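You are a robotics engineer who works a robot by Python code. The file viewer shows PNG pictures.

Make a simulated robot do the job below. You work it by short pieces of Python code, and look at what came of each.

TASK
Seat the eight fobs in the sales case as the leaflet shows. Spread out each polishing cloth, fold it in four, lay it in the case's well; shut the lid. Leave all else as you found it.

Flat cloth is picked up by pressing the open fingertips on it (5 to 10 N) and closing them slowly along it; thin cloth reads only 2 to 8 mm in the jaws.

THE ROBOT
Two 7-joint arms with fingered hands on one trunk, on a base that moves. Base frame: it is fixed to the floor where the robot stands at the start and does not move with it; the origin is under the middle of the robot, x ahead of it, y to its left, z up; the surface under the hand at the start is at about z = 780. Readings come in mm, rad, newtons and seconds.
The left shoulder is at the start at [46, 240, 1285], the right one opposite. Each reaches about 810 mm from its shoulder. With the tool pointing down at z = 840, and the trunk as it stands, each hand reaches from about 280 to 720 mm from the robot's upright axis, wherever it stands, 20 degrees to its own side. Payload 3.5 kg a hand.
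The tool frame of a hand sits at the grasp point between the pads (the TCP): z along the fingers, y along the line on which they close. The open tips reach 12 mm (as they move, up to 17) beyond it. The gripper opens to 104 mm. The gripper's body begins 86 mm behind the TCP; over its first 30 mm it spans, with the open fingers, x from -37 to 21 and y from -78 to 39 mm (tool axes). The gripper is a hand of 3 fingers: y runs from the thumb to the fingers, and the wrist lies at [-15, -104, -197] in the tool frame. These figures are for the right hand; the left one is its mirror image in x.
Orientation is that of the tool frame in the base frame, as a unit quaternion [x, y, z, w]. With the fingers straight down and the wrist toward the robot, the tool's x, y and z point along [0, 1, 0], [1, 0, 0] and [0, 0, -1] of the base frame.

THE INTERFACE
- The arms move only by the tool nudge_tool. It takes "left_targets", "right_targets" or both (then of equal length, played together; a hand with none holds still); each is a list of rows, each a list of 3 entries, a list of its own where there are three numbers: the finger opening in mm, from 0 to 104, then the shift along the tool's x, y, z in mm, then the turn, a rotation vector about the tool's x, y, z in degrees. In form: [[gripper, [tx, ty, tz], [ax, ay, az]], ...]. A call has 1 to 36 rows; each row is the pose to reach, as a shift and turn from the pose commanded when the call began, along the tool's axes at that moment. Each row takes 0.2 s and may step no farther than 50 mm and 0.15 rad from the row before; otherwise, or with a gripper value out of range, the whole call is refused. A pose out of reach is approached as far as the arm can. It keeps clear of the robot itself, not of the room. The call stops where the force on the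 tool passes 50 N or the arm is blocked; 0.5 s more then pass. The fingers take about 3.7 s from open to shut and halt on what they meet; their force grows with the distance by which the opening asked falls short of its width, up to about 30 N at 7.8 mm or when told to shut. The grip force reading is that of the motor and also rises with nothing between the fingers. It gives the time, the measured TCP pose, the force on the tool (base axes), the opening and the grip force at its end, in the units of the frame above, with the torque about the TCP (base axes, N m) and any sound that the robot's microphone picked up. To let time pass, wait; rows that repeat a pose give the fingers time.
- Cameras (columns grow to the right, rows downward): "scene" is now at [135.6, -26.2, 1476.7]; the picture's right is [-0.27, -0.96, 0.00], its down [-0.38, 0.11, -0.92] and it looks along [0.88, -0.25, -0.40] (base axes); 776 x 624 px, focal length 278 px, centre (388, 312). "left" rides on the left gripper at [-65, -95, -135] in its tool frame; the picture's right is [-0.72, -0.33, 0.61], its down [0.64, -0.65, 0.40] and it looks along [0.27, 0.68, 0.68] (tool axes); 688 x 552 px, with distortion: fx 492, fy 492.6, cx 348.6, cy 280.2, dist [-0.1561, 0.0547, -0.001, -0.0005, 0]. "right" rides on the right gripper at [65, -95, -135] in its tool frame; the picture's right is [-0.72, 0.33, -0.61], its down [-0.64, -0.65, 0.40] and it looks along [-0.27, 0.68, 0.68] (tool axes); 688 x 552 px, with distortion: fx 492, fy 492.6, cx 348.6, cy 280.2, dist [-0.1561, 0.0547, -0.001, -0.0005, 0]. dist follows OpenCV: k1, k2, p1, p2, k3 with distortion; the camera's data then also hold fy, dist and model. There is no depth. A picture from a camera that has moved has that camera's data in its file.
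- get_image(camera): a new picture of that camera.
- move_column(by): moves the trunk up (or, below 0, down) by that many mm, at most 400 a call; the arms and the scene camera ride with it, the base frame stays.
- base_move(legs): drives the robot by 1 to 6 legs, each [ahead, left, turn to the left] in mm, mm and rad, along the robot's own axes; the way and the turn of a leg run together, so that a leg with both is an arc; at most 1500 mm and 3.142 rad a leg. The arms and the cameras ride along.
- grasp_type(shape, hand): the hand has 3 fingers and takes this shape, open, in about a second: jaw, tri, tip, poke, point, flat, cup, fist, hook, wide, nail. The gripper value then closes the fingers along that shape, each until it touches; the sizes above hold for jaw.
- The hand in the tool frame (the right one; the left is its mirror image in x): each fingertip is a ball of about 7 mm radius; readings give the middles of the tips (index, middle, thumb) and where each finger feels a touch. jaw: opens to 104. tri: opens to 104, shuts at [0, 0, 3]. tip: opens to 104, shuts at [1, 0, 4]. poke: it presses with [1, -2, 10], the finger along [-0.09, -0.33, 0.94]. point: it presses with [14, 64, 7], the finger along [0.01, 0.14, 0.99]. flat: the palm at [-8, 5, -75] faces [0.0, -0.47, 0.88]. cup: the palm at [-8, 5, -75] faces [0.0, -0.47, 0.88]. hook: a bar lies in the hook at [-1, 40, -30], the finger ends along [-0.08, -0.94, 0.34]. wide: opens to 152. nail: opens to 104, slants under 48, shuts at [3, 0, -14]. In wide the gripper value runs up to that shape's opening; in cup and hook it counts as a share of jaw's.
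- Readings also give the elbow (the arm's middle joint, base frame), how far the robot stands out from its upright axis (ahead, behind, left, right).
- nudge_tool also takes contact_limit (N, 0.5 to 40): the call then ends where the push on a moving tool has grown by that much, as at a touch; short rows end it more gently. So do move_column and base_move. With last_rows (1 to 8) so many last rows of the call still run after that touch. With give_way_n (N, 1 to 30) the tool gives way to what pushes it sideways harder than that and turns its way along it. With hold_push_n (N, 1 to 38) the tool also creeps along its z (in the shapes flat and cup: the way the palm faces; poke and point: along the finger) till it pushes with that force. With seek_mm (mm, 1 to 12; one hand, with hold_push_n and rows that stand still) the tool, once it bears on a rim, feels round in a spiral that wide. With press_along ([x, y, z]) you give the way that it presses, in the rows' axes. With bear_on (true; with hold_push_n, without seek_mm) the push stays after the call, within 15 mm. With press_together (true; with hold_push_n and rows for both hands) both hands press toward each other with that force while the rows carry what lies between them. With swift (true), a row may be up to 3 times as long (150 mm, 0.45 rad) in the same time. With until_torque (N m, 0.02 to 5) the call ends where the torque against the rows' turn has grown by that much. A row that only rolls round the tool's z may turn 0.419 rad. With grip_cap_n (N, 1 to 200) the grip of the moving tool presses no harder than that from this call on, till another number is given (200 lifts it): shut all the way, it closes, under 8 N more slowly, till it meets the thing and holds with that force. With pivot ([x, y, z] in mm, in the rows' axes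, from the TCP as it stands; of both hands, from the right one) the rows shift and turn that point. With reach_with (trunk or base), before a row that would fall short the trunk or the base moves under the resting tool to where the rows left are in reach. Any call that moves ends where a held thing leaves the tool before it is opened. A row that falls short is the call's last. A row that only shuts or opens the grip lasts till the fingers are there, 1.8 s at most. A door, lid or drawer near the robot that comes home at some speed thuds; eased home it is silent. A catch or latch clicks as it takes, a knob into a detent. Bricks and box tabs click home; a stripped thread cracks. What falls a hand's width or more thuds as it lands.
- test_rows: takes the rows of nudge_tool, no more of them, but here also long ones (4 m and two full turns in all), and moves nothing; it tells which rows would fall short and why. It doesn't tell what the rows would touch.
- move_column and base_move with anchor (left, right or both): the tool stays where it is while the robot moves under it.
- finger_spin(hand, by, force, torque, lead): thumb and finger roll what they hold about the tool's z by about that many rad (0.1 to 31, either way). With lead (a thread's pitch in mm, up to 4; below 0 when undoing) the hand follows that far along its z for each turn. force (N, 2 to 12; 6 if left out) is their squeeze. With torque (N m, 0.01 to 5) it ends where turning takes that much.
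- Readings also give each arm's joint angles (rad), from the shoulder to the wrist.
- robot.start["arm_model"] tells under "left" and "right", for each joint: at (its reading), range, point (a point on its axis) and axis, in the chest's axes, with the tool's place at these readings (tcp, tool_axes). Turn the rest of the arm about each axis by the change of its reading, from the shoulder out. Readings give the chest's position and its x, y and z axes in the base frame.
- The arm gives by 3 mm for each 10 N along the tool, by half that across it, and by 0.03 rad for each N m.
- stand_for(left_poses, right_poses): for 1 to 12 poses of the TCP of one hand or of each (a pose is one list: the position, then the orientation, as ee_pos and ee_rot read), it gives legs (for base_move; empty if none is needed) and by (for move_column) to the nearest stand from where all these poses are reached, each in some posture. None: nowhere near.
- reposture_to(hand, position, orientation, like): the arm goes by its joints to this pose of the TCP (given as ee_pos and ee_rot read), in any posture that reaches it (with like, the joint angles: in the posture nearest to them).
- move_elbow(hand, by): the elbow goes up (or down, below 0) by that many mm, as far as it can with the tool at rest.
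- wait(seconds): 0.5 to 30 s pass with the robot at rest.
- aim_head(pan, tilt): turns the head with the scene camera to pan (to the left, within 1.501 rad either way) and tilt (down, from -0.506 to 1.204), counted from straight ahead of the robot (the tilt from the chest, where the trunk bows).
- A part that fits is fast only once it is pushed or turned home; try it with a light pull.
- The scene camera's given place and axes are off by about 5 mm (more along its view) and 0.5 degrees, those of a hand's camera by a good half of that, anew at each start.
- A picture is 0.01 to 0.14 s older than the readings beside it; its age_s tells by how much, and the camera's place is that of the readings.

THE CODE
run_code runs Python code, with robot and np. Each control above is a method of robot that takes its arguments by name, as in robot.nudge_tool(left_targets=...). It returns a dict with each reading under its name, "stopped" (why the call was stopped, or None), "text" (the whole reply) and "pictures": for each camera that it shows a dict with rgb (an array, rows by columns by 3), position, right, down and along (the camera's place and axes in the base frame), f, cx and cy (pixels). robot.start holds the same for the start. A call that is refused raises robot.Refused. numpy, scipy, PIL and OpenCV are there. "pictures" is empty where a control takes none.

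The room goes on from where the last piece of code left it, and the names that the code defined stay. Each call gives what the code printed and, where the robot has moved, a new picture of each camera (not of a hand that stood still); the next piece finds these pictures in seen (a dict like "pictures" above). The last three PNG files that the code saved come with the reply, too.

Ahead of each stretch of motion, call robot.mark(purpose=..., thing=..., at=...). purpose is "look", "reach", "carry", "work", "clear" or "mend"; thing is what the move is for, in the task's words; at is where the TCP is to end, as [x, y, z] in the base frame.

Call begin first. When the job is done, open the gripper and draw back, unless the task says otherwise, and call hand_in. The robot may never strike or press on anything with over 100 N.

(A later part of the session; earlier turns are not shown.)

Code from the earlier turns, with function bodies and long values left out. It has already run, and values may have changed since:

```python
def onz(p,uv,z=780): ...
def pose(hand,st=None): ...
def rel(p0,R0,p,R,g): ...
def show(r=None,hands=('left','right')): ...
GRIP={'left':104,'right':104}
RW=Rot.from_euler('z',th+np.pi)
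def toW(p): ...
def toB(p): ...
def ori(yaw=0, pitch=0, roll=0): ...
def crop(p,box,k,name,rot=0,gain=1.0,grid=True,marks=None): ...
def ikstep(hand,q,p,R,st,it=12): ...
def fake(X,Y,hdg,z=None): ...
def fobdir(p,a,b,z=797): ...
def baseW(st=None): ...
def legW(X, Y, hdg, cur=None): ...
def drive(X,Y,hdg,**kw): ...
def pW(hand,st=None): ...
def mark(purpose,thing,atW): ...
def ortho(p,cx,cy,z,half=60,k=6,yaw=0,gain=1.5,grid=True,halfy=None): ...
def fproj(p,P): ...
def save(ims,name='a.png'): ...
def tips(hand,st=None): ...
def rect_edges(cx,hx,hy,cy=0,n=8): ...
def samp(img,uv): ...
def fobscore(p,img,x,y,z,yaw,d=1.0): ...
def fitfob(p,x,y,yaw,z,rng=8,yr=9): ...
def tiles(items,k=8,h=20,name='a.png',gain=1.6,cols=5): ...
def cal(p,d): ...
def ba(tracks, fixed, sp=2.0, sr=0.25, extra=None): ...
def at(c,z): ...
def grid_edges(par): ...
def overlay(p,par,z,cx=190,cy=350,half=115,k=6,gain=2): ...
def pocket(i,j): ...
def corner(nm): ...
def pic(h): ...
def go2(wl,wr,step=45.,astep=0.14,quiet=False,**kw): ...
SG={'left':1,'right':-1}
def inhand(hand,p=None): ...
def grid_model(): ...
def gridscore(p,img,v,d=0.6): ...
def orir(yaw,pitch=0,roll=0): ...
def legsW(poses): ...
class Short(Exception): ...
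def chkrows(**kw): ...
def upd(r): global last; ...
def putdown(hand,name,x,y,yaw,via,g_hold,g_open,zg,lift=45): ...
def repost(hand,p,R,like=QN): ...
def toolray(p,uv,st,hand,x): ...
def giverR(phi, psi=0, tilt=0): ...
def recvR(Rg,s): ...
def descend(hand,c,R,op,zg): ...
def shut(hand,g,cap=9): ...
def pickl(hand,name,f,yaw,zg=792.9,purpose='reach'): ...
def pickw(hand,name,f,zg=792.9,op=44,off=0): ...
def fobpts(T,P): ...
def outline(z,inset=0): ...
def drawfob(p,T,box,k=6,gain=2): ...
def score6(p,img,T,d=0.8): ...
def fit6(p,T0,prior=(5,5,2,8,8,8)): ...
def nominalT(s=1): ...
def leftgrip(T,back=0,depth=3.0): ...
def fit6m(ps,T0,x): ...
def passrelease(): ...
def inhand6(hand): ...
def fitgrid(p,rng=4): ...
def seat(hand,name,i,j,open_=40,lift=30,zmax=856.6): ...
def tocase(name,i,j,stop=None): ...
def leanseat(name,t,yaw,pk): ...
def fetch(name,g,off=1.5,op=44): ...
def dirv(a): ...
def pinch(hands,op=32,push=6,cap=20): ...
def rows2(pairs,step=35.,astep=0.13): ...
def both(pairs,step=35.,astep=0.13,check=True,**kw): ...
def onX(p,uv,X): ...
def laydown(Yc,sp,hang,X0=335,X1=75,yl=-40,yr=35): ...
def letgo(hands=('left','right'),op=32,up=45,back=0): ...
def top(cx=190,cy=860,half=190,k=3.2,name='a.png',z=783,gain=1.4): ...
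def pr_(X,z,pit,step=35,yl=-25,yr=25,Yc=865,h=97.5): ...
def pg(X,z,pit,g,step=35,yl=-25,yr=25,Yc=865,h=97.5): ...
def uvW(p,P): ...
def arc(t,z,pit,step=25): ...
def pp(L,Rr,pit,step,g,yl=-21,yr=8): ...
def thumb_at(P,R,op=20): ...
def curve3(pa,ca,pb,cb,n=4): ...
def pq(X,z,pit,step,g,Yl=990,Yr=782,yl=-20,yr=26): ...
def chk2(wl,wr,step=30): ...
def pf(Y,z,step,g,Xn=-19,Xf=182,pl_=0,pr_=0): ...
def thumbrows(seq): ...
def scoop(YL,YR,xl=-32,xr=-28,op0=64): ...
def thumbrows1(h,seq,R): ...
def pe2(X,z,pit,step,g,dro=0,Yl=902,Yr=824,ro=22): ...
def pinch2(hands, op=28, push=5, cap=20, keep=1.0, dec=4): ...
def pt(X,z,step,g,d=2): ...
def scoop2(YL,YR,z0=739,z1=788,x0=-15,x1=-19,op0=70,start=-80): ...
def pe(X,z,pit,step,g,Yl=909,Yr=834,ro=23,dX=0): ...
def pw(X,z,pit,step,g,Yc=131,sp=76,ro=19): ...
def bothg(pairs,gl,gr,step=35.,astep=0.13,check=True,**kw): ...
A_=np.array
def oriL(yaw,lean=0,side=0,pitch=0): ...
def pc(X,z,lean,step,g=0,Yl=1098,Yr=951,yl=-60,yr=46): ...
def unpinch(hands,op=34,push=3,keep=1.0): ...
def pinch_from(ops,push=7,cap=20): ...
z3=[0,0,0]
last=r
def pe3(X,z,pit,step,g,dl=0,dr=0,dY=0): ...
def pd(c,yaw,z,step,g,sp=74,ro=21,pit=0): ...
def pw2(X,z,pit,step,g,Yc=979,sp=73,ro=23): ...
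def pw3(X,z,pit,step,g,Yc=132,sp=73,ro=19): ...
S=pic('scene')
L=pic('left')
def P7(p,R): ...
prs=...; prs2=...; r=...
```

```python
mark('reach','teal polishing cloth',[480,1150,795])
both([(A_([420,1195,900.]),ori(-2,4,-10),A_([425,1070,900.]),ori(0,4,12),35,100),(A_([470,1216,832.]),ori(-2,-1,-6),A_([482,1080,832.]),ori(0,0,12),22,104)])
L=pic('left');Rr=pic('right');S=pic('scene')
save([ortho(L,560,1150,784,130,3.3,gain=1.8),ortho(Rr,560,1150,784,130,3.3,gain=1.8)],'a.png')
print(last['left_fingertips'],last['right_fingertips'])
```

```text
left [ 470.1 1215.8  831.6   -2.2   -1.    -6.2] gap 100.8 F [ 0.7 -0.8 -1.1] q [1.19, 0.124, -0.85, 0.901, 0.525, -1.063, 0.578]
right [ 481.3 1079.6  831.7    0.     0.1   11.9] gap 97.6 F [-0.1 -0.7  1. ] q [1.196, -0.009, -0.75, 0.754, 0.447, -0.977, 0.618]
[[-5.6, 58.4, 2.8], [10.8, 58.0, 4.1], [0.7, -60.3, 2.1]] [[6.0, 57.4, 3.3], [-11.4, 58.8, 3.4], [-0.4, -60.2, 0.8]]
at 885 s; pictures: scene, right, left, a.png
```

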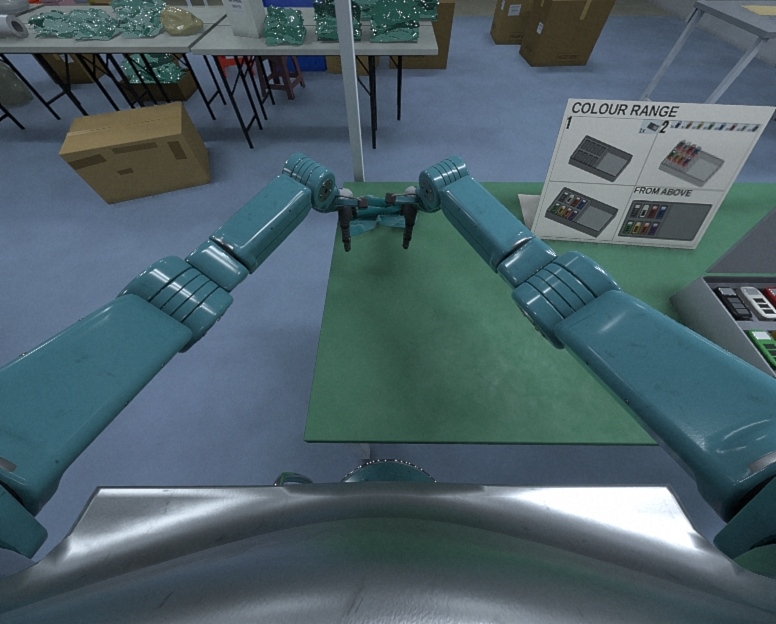

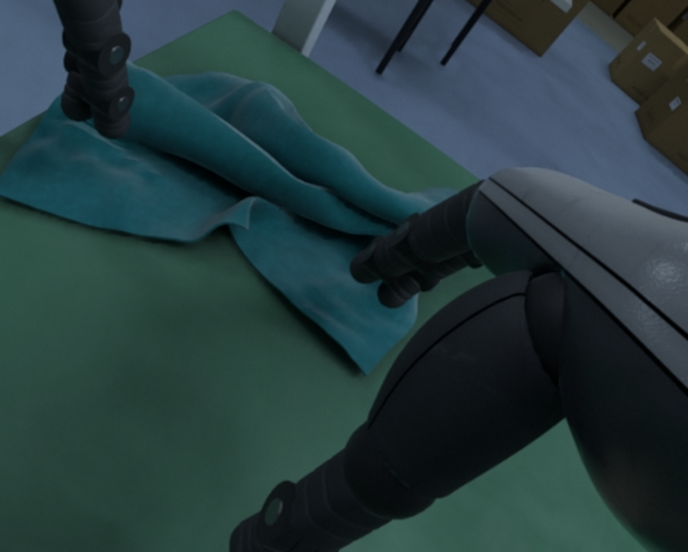

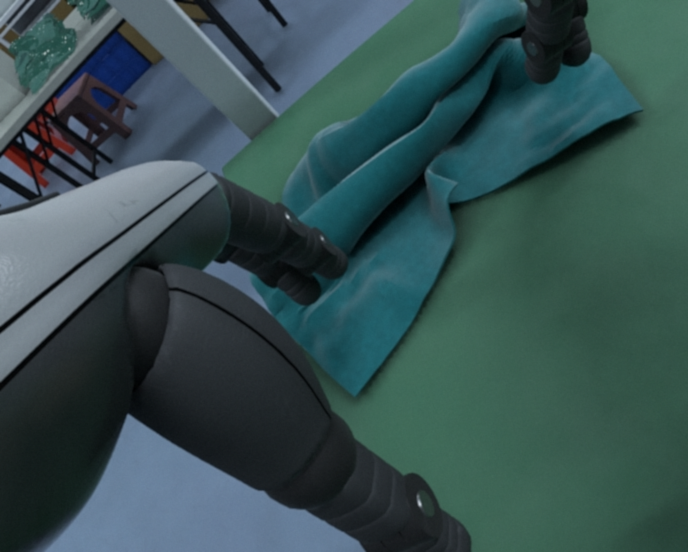

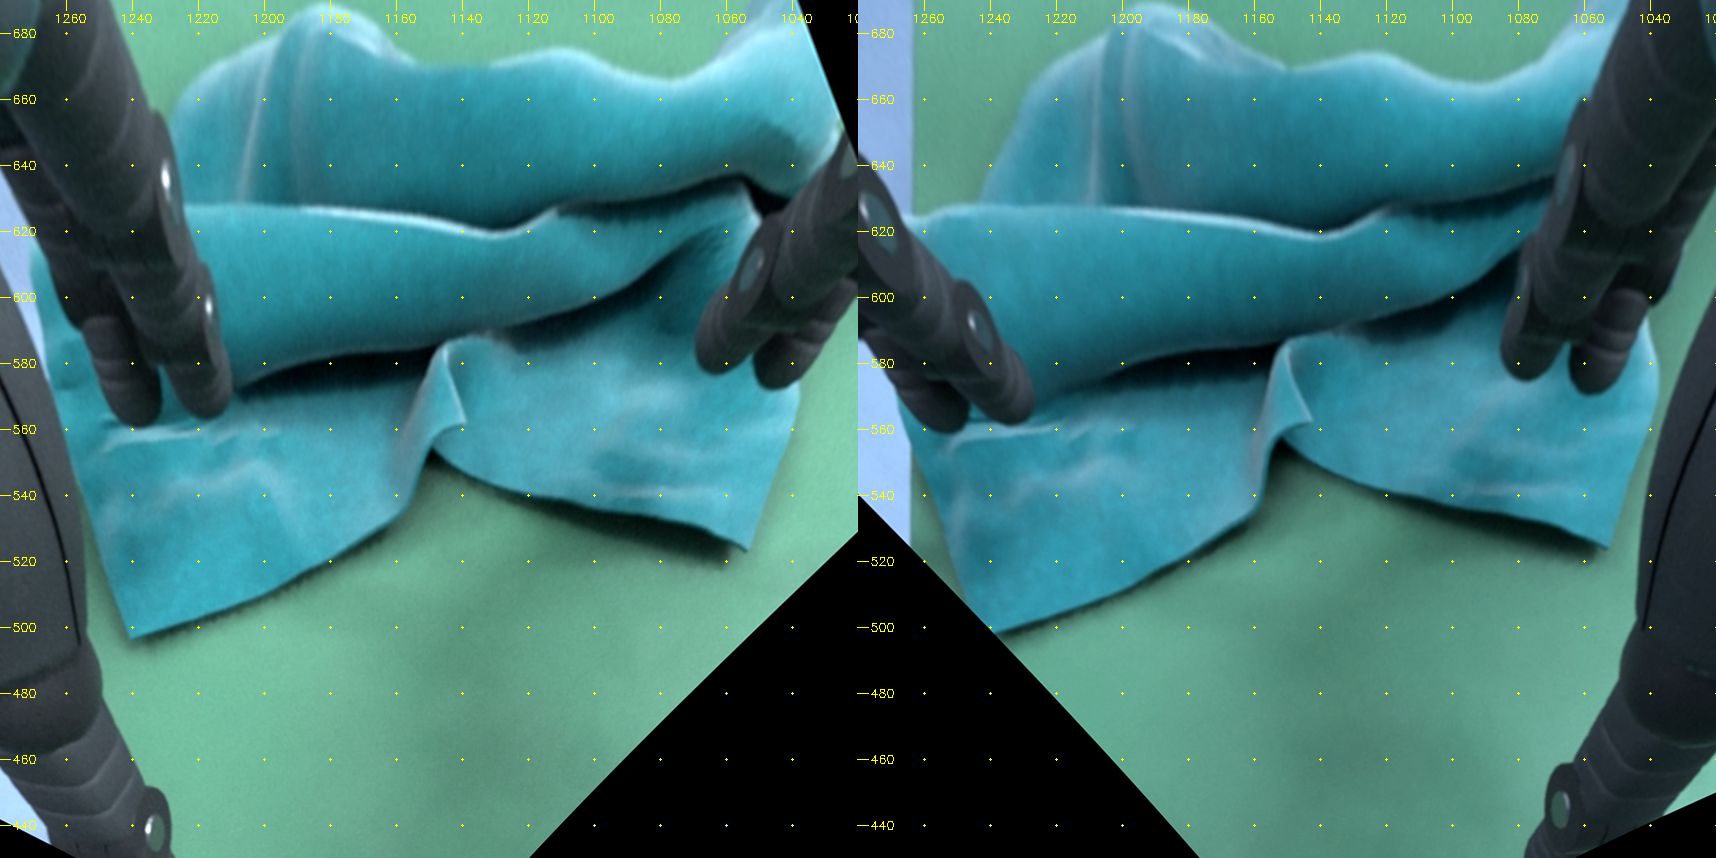

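```python
mark('work','teal cloth (draw it nearer)',[355,1105,796])
both([(A_([470,1216,797.]),ori(-2,-2,-6),A_([487,1080,798.]),ori(0,-1,12),14,104)])
s0=(A_([470,1216,797.]),ori(-2,-2,-6),A_([487,1080,798.]),ori(0,-1,12),14,104)
r=rows2([s0,s0,s0,(A_([440,1209,797.]),ori(-2,-2,-6),A_([452,1070,798.]),ori(0,-2,11),10,104),(A_([352,1178,797.]),ori(-2,-2,-6),A_([340,1026,798.]),ori(0,-2,10),15,104)])
print(chkrows(left_targets=r['left'],right_targets=r['right']))
upd(robot.nudge_tool(left_targets=r['left'],right_targets=r['right'],hold_push_n=3.0))
for h in SG: print(h,pW(h),RW.inv().apply(last[h+'_wrist_force']))
L=pic('left');Rr=pic('right');S=pic('scene')
save([ortho(L,440,1100,784,130,3.3,gain=1.8),ortho(Rr,440,1100,784,130,3.3,gain=1.8)],'a.png')
```

```text
left [ 470.1 1215.3  797.3   -1.7   -2.    -6. ] gap 100.8 F [ 0.6  0.2 -0.6] q [1.176, 0.077, -0.85, 0.764, 0.518, -0.97, 0.55]
right [ 486.7 1079.6  797.6    0.    -1.2   12. ] gap 97.6 F [-0.5 -0.5  1.3] q [1.253, -0.105, -0.728, 0.443, 0.492, -0.808, 0.513]
['every row is in reach']
left [ 352.1 1178.6  794.8   -2.2   -1.8   -5.6] [ 1.6 -0.   1.6]
right [ 340.5 1027.1  797.3   -0.    -1.4   10.3] [ 0.5 -0.4  4.1]
at 890 s; pictures: scene, right, left, a.png
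```

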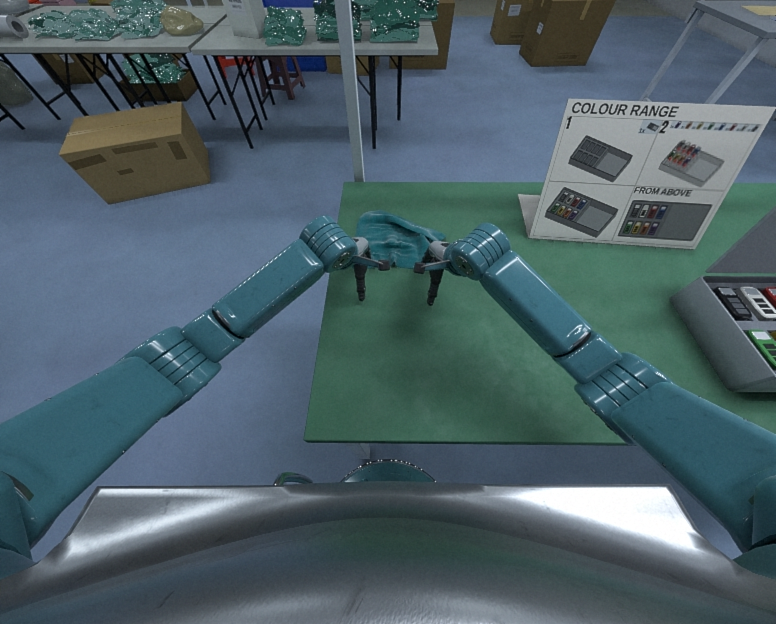

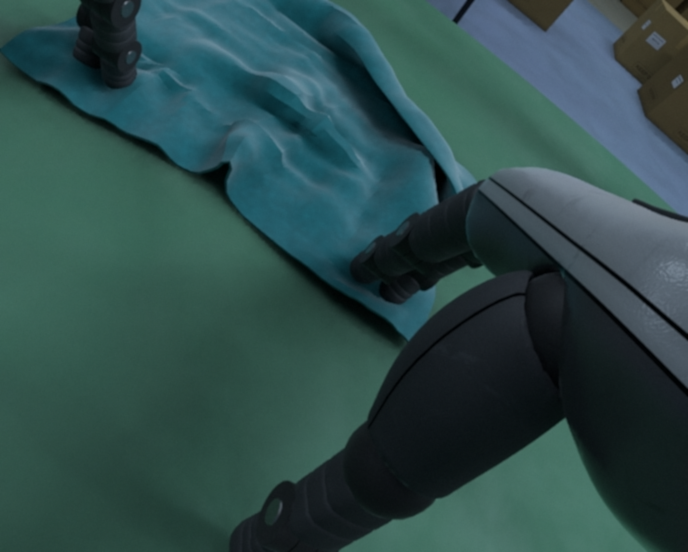

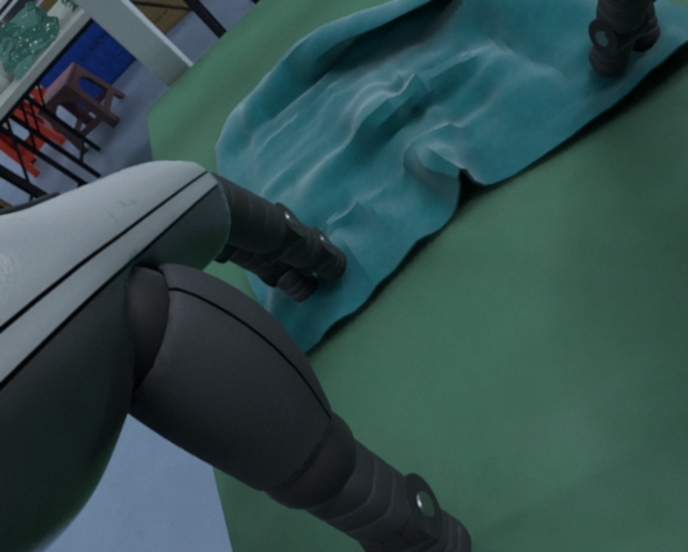

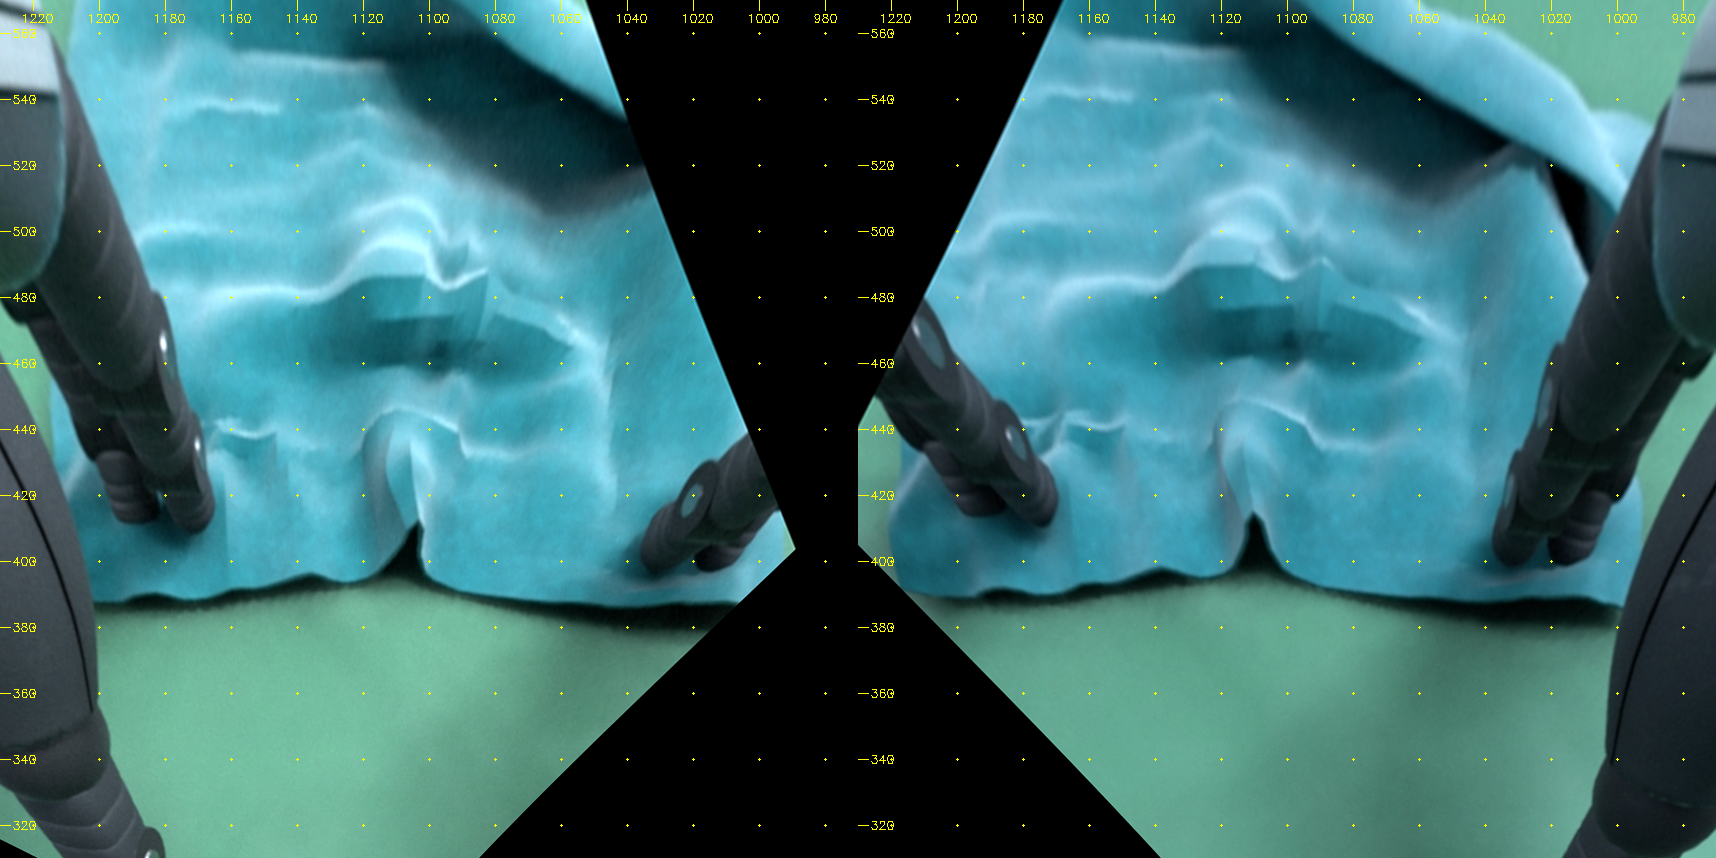

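```python
mark('work','teal cloth (spread out)',[145,1085,796])
pl,pr=pW('left'),pW('right')
N=22;rows={'left':[],'right':[]};P={h:pose(h) for h in SG}
fl0=pl[:3]+[59,0,0];fr0=pr[:3]+[59,0,0]
for k in range(N+1):
    u=k/N;op=104-64*u;sp=min(1,u*2.5)*9
    for h,f0,s,R in (('left',fl0,1,ori(-2,-2-3*u,-6)),('right',fr0,-1,ori(0,-2-3*u,10))):
        f=f0+[(-232-(6 if h=='left' else 0))*u,-22*u+s*sp,0];p=f-[op/2+7,0,0]
        rows[h].append(rel(*P[h],toB(p),R,op))
print(chkrows(left_targets=rows['left'],right_targets=rows['right']))
upd(robot.nudge_tool(left_targets=rows['left'],right_targets=rows['right'],hold_push_n=3.0));GRIP['left']=GRIP['right']=40
for h in SG: print(h,pW(h),RW.inv().apply(last[h+'_wrist_force']),last[h+'_finger_gap'])
S=top(280,1080,170,3.0)
```

```text
['every row is in reach']
left [ 146.3 1165.1  795.3   -1.7   -5.1   -6.4] [ 1.9 -0.   1.5] 39.2
right [140.8 996.2 798.2  -0.1  -5.2   9.6] [ 0.3 -0.4  1.2] 37.8
at 896 s; pictures: scene, right, left, a.png
```

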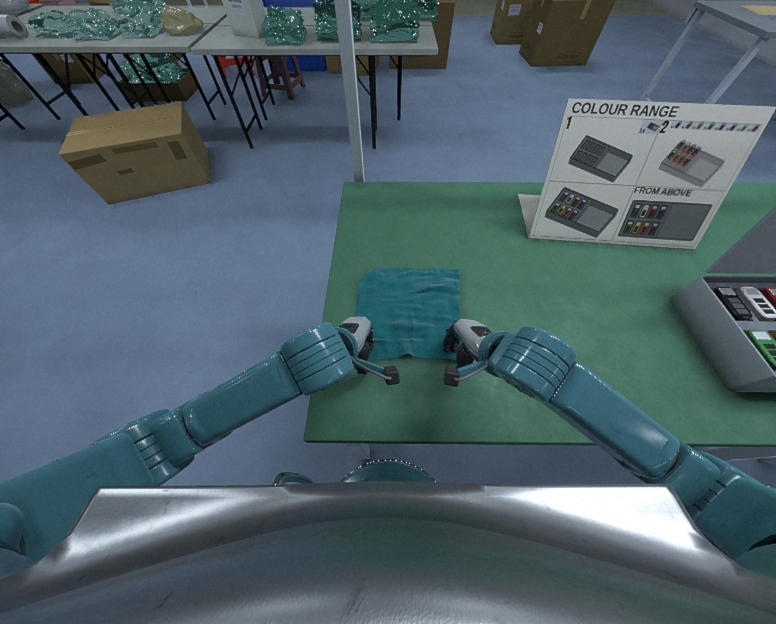

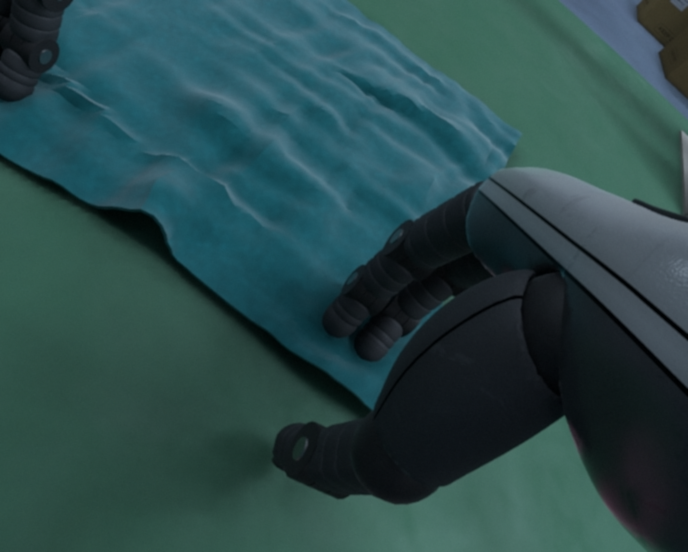

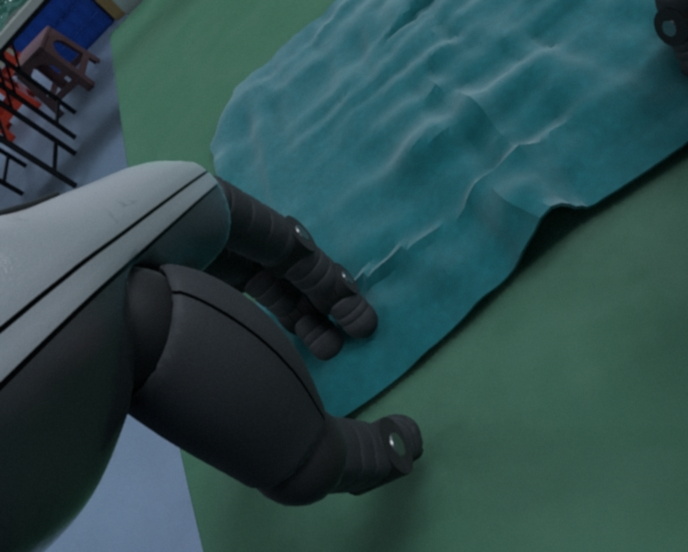

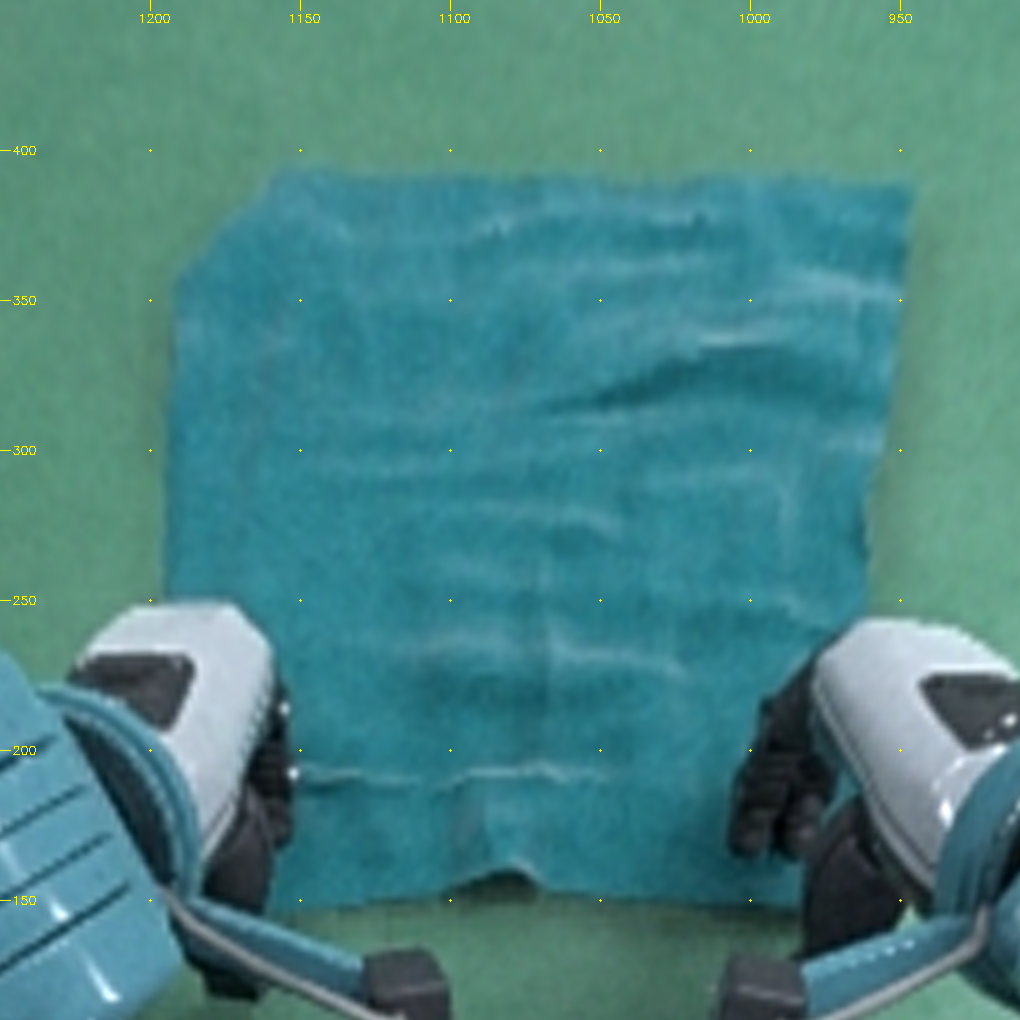

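```python
def tfold(Xf,Yf,Xn,Yn,lean,yl=-88,yr=84):
    prs=[(A_([152,1168,825.]),ori(-8,-3,-5),A_([148,994,825.]),ori(6,-3,8),12,40),(A_([260,1150,885.]),ori(-55,0),A_([160,1000,880.]),ori(50,0),30,40),(A_([Xf-10,Yf+15,850.]),oriL(yl+4,lean),A_([Xn,Yn-20,850.]),ori(yr-6,0),30,40),(A_([Xf,Yf,820.]),oriL(yl,lean),A_([Xn,Yn,820.]),ori(yr,0),20,40),(A_([Xf,Yf,791.]),oriL(yl,lean),A_([Xn,Yn,791.]),ori(yr,0),15,40)]
    r=rows2(prs);print(Xf,lean,len(r['left']),chkrows(left_targets=r['left'],right_targets=r['right']));return prs
for lean in (0,4,8): tfold(366,1071,174,1083,lean)
tfold(346,1086,154,1098,0);
```

```text
366 0 19 ['left hand would fall short: row 19 (row 19: the arm is stretched; short by 7.0 mm and 0.0 rad; the last pose is in reach with the trunk moved by -100.0 mm; with reach_with the robot looks for a place from which the rows are in reach)']
366 4 19 ['every row is in reach']
366 8 19 ['every row is in reach']
346 0 18 ['every row is in reach']
at 896 s; pictures: scene
```

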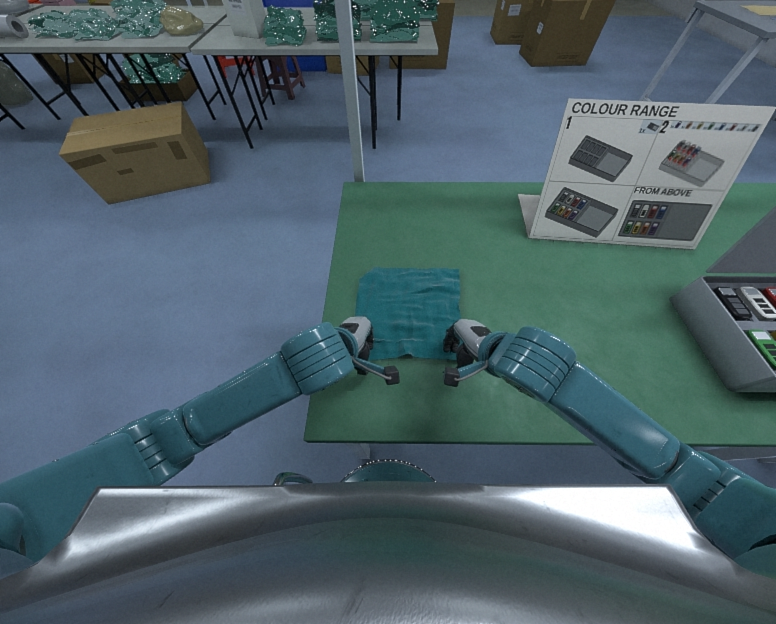

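```python
mark('reach','midline of the teal cloth',[366,1071,795])
both([(A_([152,1168,825.]),ori(-8,-3,-5),A_([148,994,825.]),ori(6,-3,8),12,40),(A_([235,1190,890.]),ori(-55,0),A_([160,965,885.]),ori(50,0),30,40)])
S=top(270,1075,160,3.0)
```

```text
left [ 234.4 1189.2  888.9  -55.4    0.    -0.3] gap 39.5 F [ 0.9 -0.6 -0.7] q [0.93, 0.559, -0.866, 2.035, 0.941, -1.36, 0.129]
right [159.8 964.7 885.2  49.8  -0.2   0.3] gap 38.1 F [-0.4  0.  -0.3] q [0.604, 0.922, -0.625, 2.403, 0.967, -1.304, 0.216]
at 899 s; pictures: scene, right, left, a.png
```

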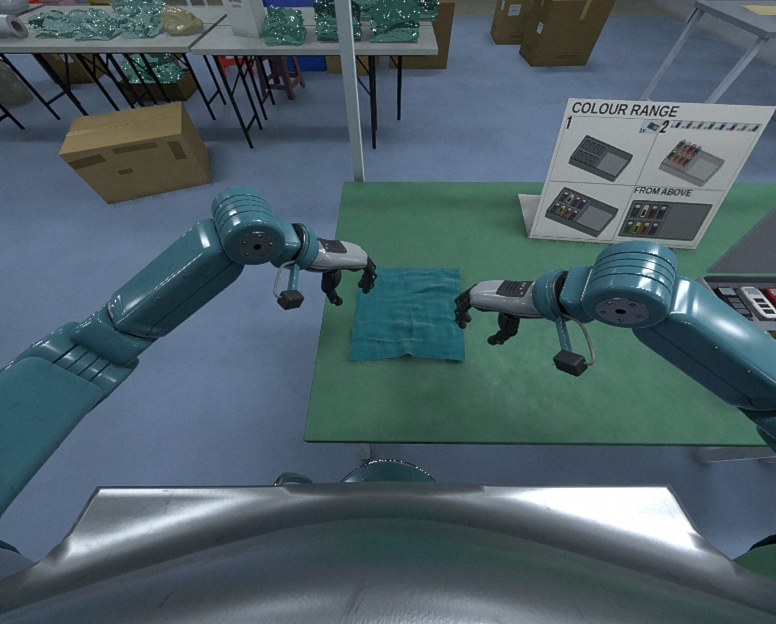

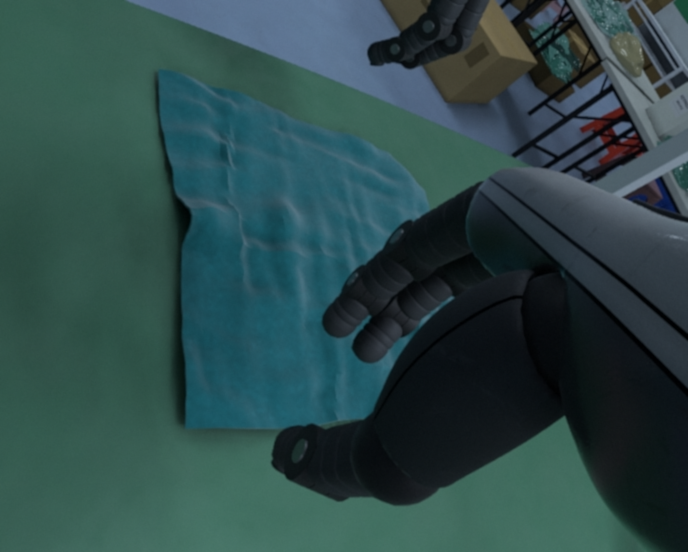

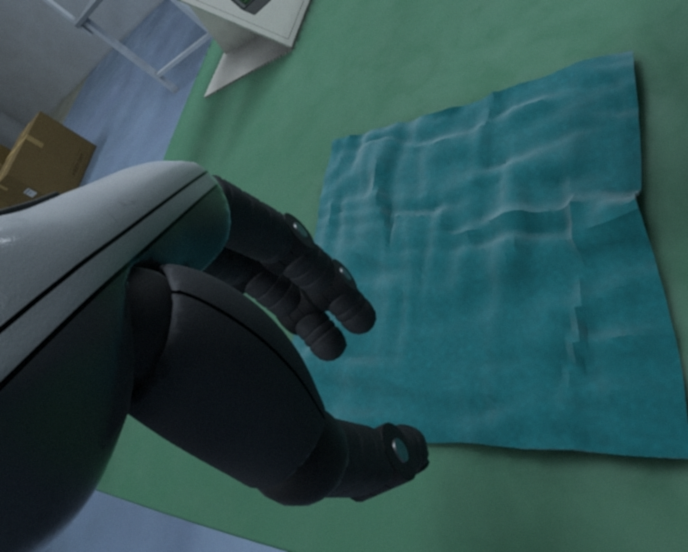

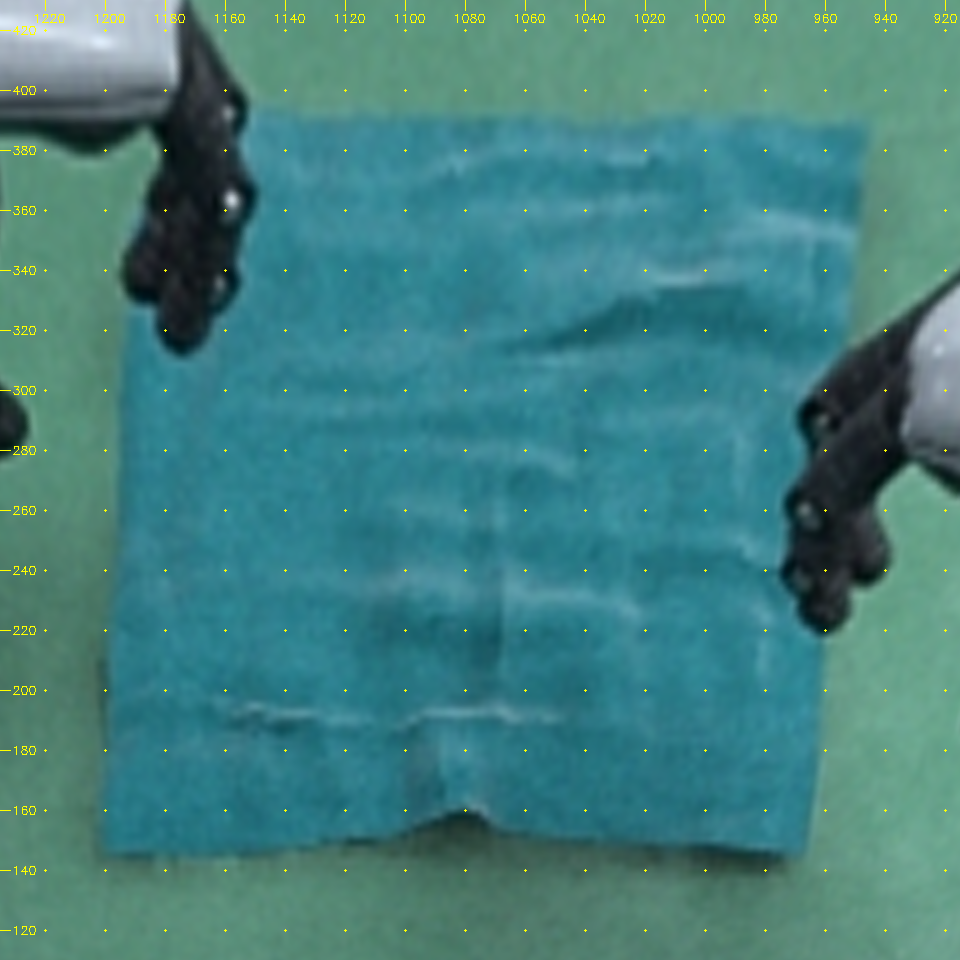

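```python
prs=[(A_([345,1105,860.]),oriL(-84,5),A_([173,1055,855.]),ori(78,0),30,40),(A_([366,1069,820.]),oriL(-89,5),A_([175,1082,820.]),ori(84,0),22,40),(A_([366,1069,796.]),oriL(-89,5),A_([175,1082,796.]),ori(84,0),9,40)]
both(prs)
mark('work','teal cloth (first fold)',[366,1069,792])
gs=[40,40,40,40,34,28,22,16,10,4,0,0]
r=robot.nudge_tool(left_targets=[[float(g),z3,z3] for g in gs],right_targets=[[float(g),z3,z3] for g in gs],hold_push_n=7,grip_cap_n=20);last=r;GRIP['left']=GRIP['right']=0
show()
Rr=pic('right');crop(Rr,(190,260,460,520),3,'a.png',gain=2)
L=pic('left');crop(L,(260,260,520,520),3,'b.png',gain=1.8)
```

```text
left [ 366.3 1070.1  795.9  -89.1   -0.2    5. ] gap 39.5 F [ 0.4  0.5 -0.9] q [1.271, -0.084, -1.091, 0.609, 1.433, -1.056, -1.145]
right [ 175.  1082.1  795.1   84.3   -0.    -0.1] gap 38.1 F [-0.4 -0.7  0.6] q [0.757, 0.531, -0.955, 1.922, 1.073, -1.215, -0.452]
t 906.7 stopped None | base [1618.2, -692.4, -2.852] chest [1563.9, -711.1, 1166.8]
left [1034.3, -810.6, 792.1] [-0.149, 0.988, -0.006, -0.044] F [-2.5, 0.0, 7.7] gap 5.9 gf 20.2 q [1.274, -0.113, -1.075, 0.541, 1.442, -1.047, -1.194] el [1335.0, -969.0, 1045.0]
right [1224.0, -770.3, 792.2] [0.996, 0.092, -0.001, 0.003] F [-0.2, 0.9, 8.6] gap 8.0 gf 20.1 q [0.752, 0.529, -0.956, 1.915, 1.072, -1.203, -0.461] el [1279.0, -407.0, 946.0]
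  >> left_mean force: [-0.2, 0.21, 6.39]
  >> right_mean force: [-0.03, 0.62, 6.47]
  >> left joints allow a turn about the tool's z of: [0.0, -2.269]
  >> right joints allow a turn about the tool's z of: [2.094, -2.967]
at 907 s; pictures: scene, right, left, a.png, b.png
```

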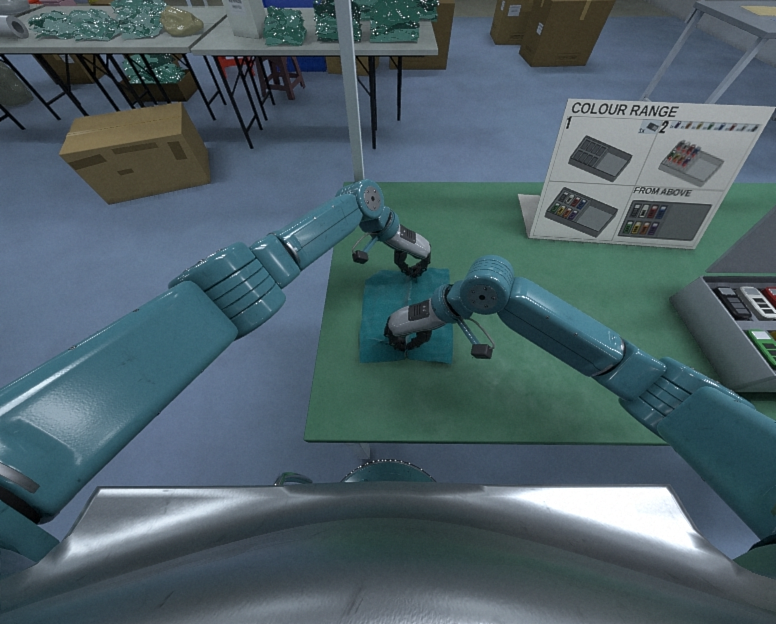

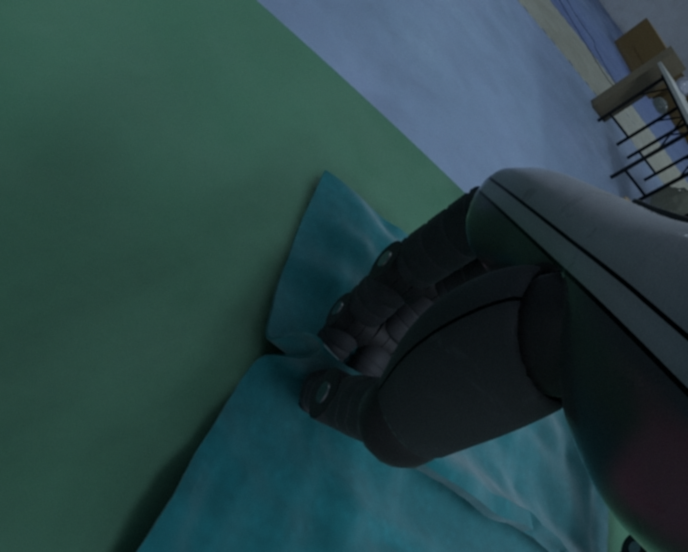

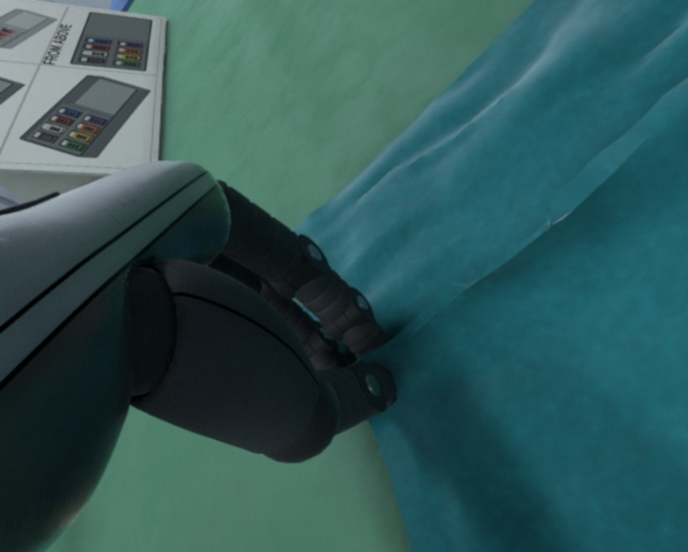

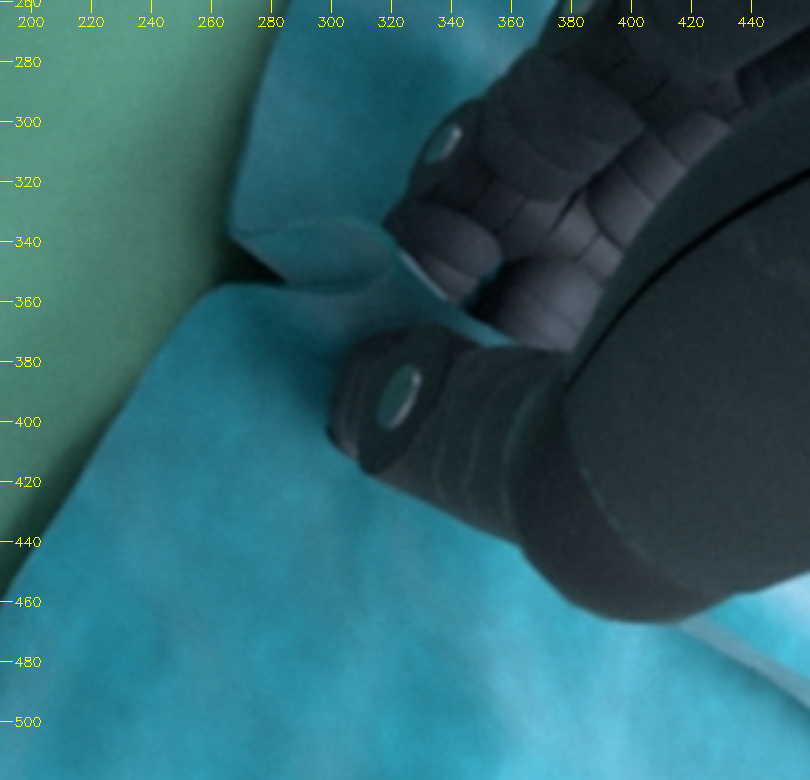

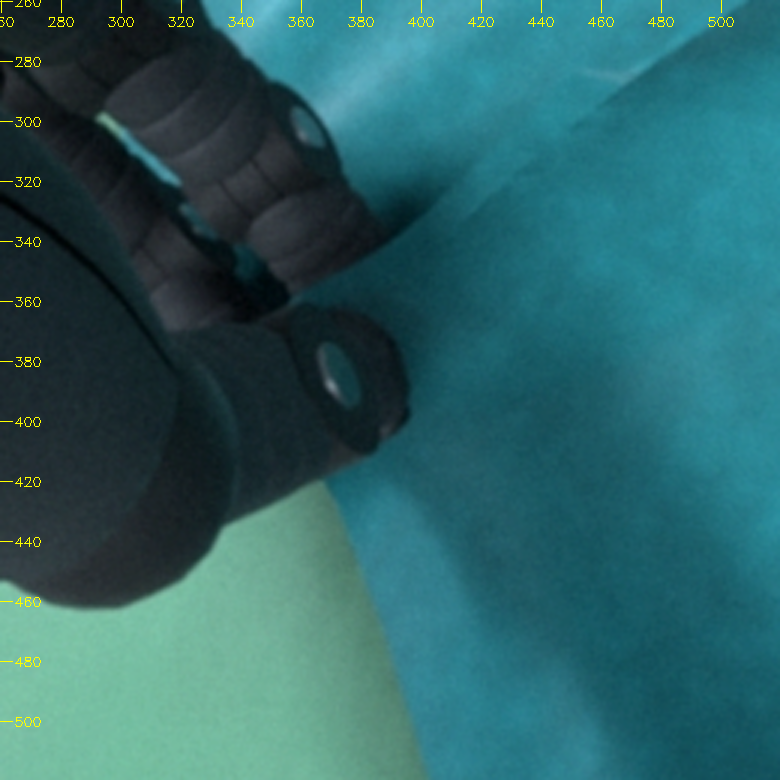

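```python
both([(A_([366,1070,812.]),oriL(-89,5),A_([175,1082,812.]),ori(84,0),8,0),(A_([362,1078,860.]),oriL(-88,4),A_([170,1086,860.]),ori(85,0),16,0),(A_([355,1092,942.]),oriL(-86,2),A_([162,1092,942.]),ori(86,0),20,0)])
drive(-403,900,0);print(pW('left'),pW('right'))
S=pic('scene');crop(S,(320,190,470,370),5,'a.png',gain=1.5);print('edge',toW(onz(S,[(400,348)],780)))
```

```text
left [ 354.3 1092.6  937.4  -85.7   -0.     1.8] gap 5.9 F [ 1.1  0.5 -0.6] q [1.477, 0.141, -1.169, 1.047, 1.557, -1.229, -0.726]
right [ 162.2 1092.1  938.5   86.    -0.3    0.3] gap 7.3 F [-0.3 -0.   0.1] q [1.023, 0.473, -0.848, 2.114, 1.272, -1.513, -0.18]
t 911.9 stopped None | base [1733.0, -437.0, -2.858] chest [1675.5, -455.7, 1166.7]
base W [-407.2  905.8   -0.1]
[174.6 876.3 937.4 -86.   -0.1   1.8] [-17.4 876.6 938.6  85.6  -0.3   0.1]
edge [ -6.5 880.  780. ]
at 912 s; pictures: scene, right, left, a.png
```

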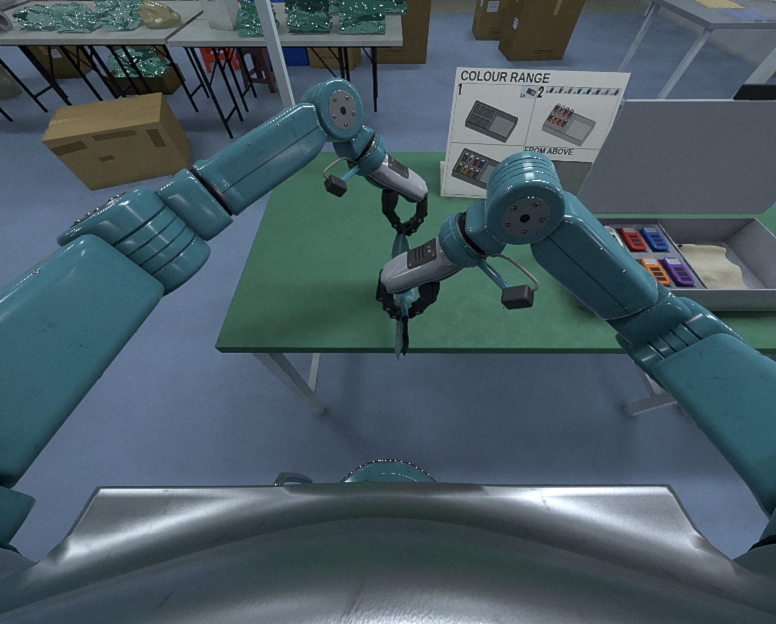

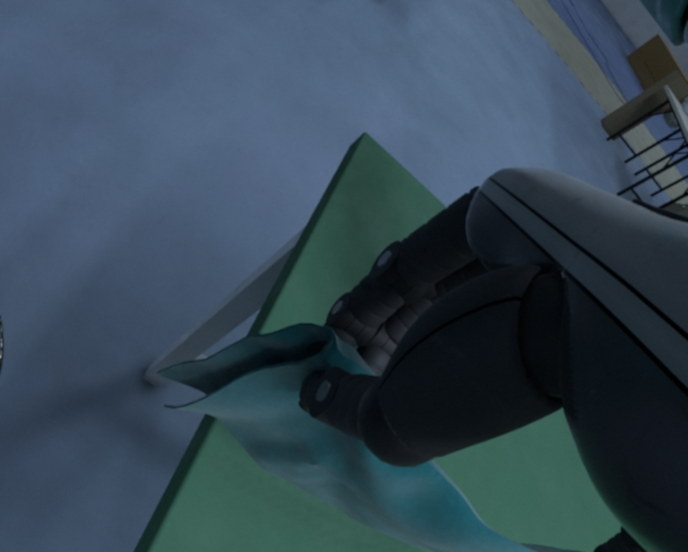

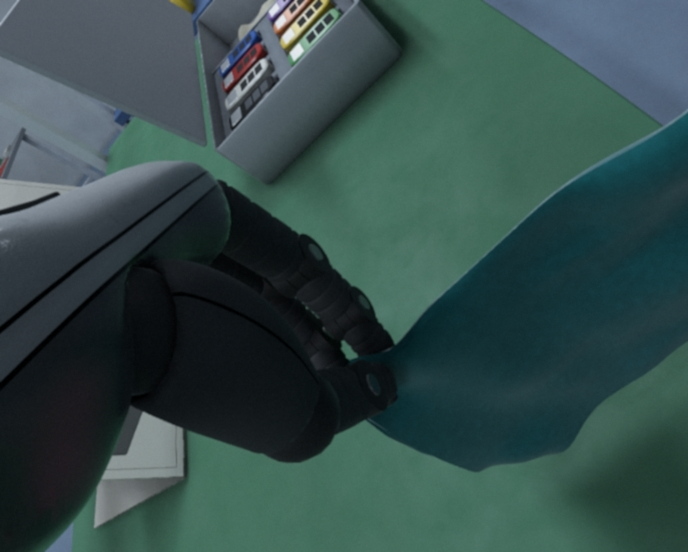

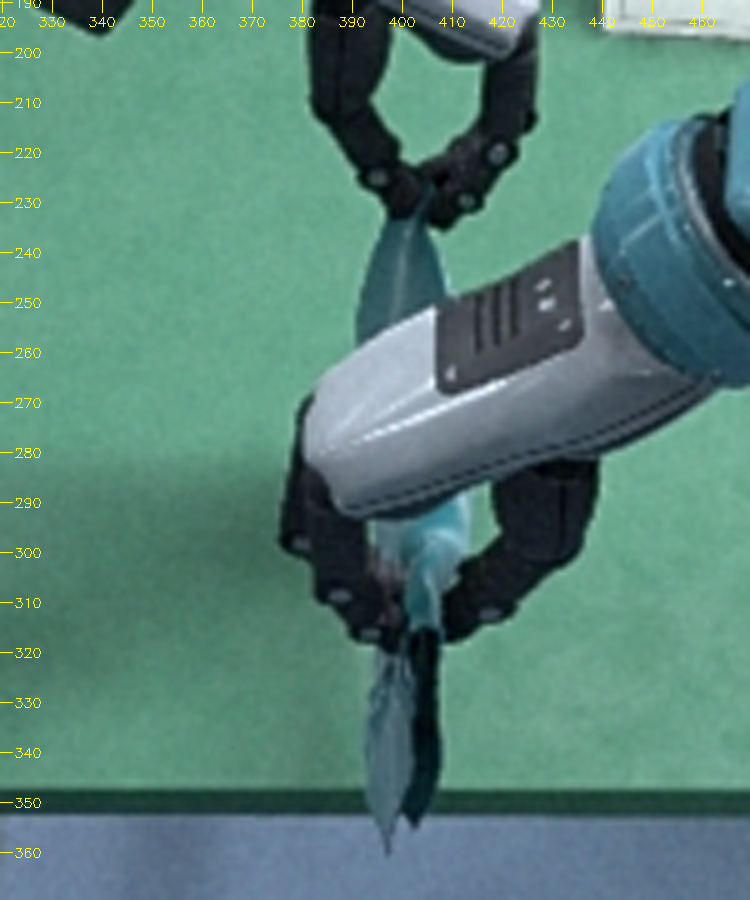

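```python
mark('work','teal cloth (first fold)',[83,837,802])
Xn,Xf=-14,179
prs=[pf(945,938,24,0,Xn,Xf),pf(981,932,14,0,Xn,Xf),pf(977,917,10,0,Xn,Xf),pf(955,899,14,0,Xn,Xf),pf(927,880,16,0,Xn,Xf),pf(857,815,20,0,Xn,Xf,1),pf(837,802,10,0,Xn,Xf,3)]
both(prs)
S=top(90,890,160,3.0,gain=1.6)
```

```text
left [179.9 837.7 801.5 -86.    2.9  -0.1] gap 5.9 F [ 0.2 -0.2 -0.4] q [1.333, -0.117, -1.248, 0.504, 1.695, -1.016, -1.136]
right [-13.4 838.1 801.8  86.2  -0.   -0.2] gap 7.3 F [-0.3 -0.3  0.2] q [0.771, 0.637, -0.96, 1.981, 1.166, -1.194, -0.503]
at 918 s; pictures: scene, right, left, a.png
```

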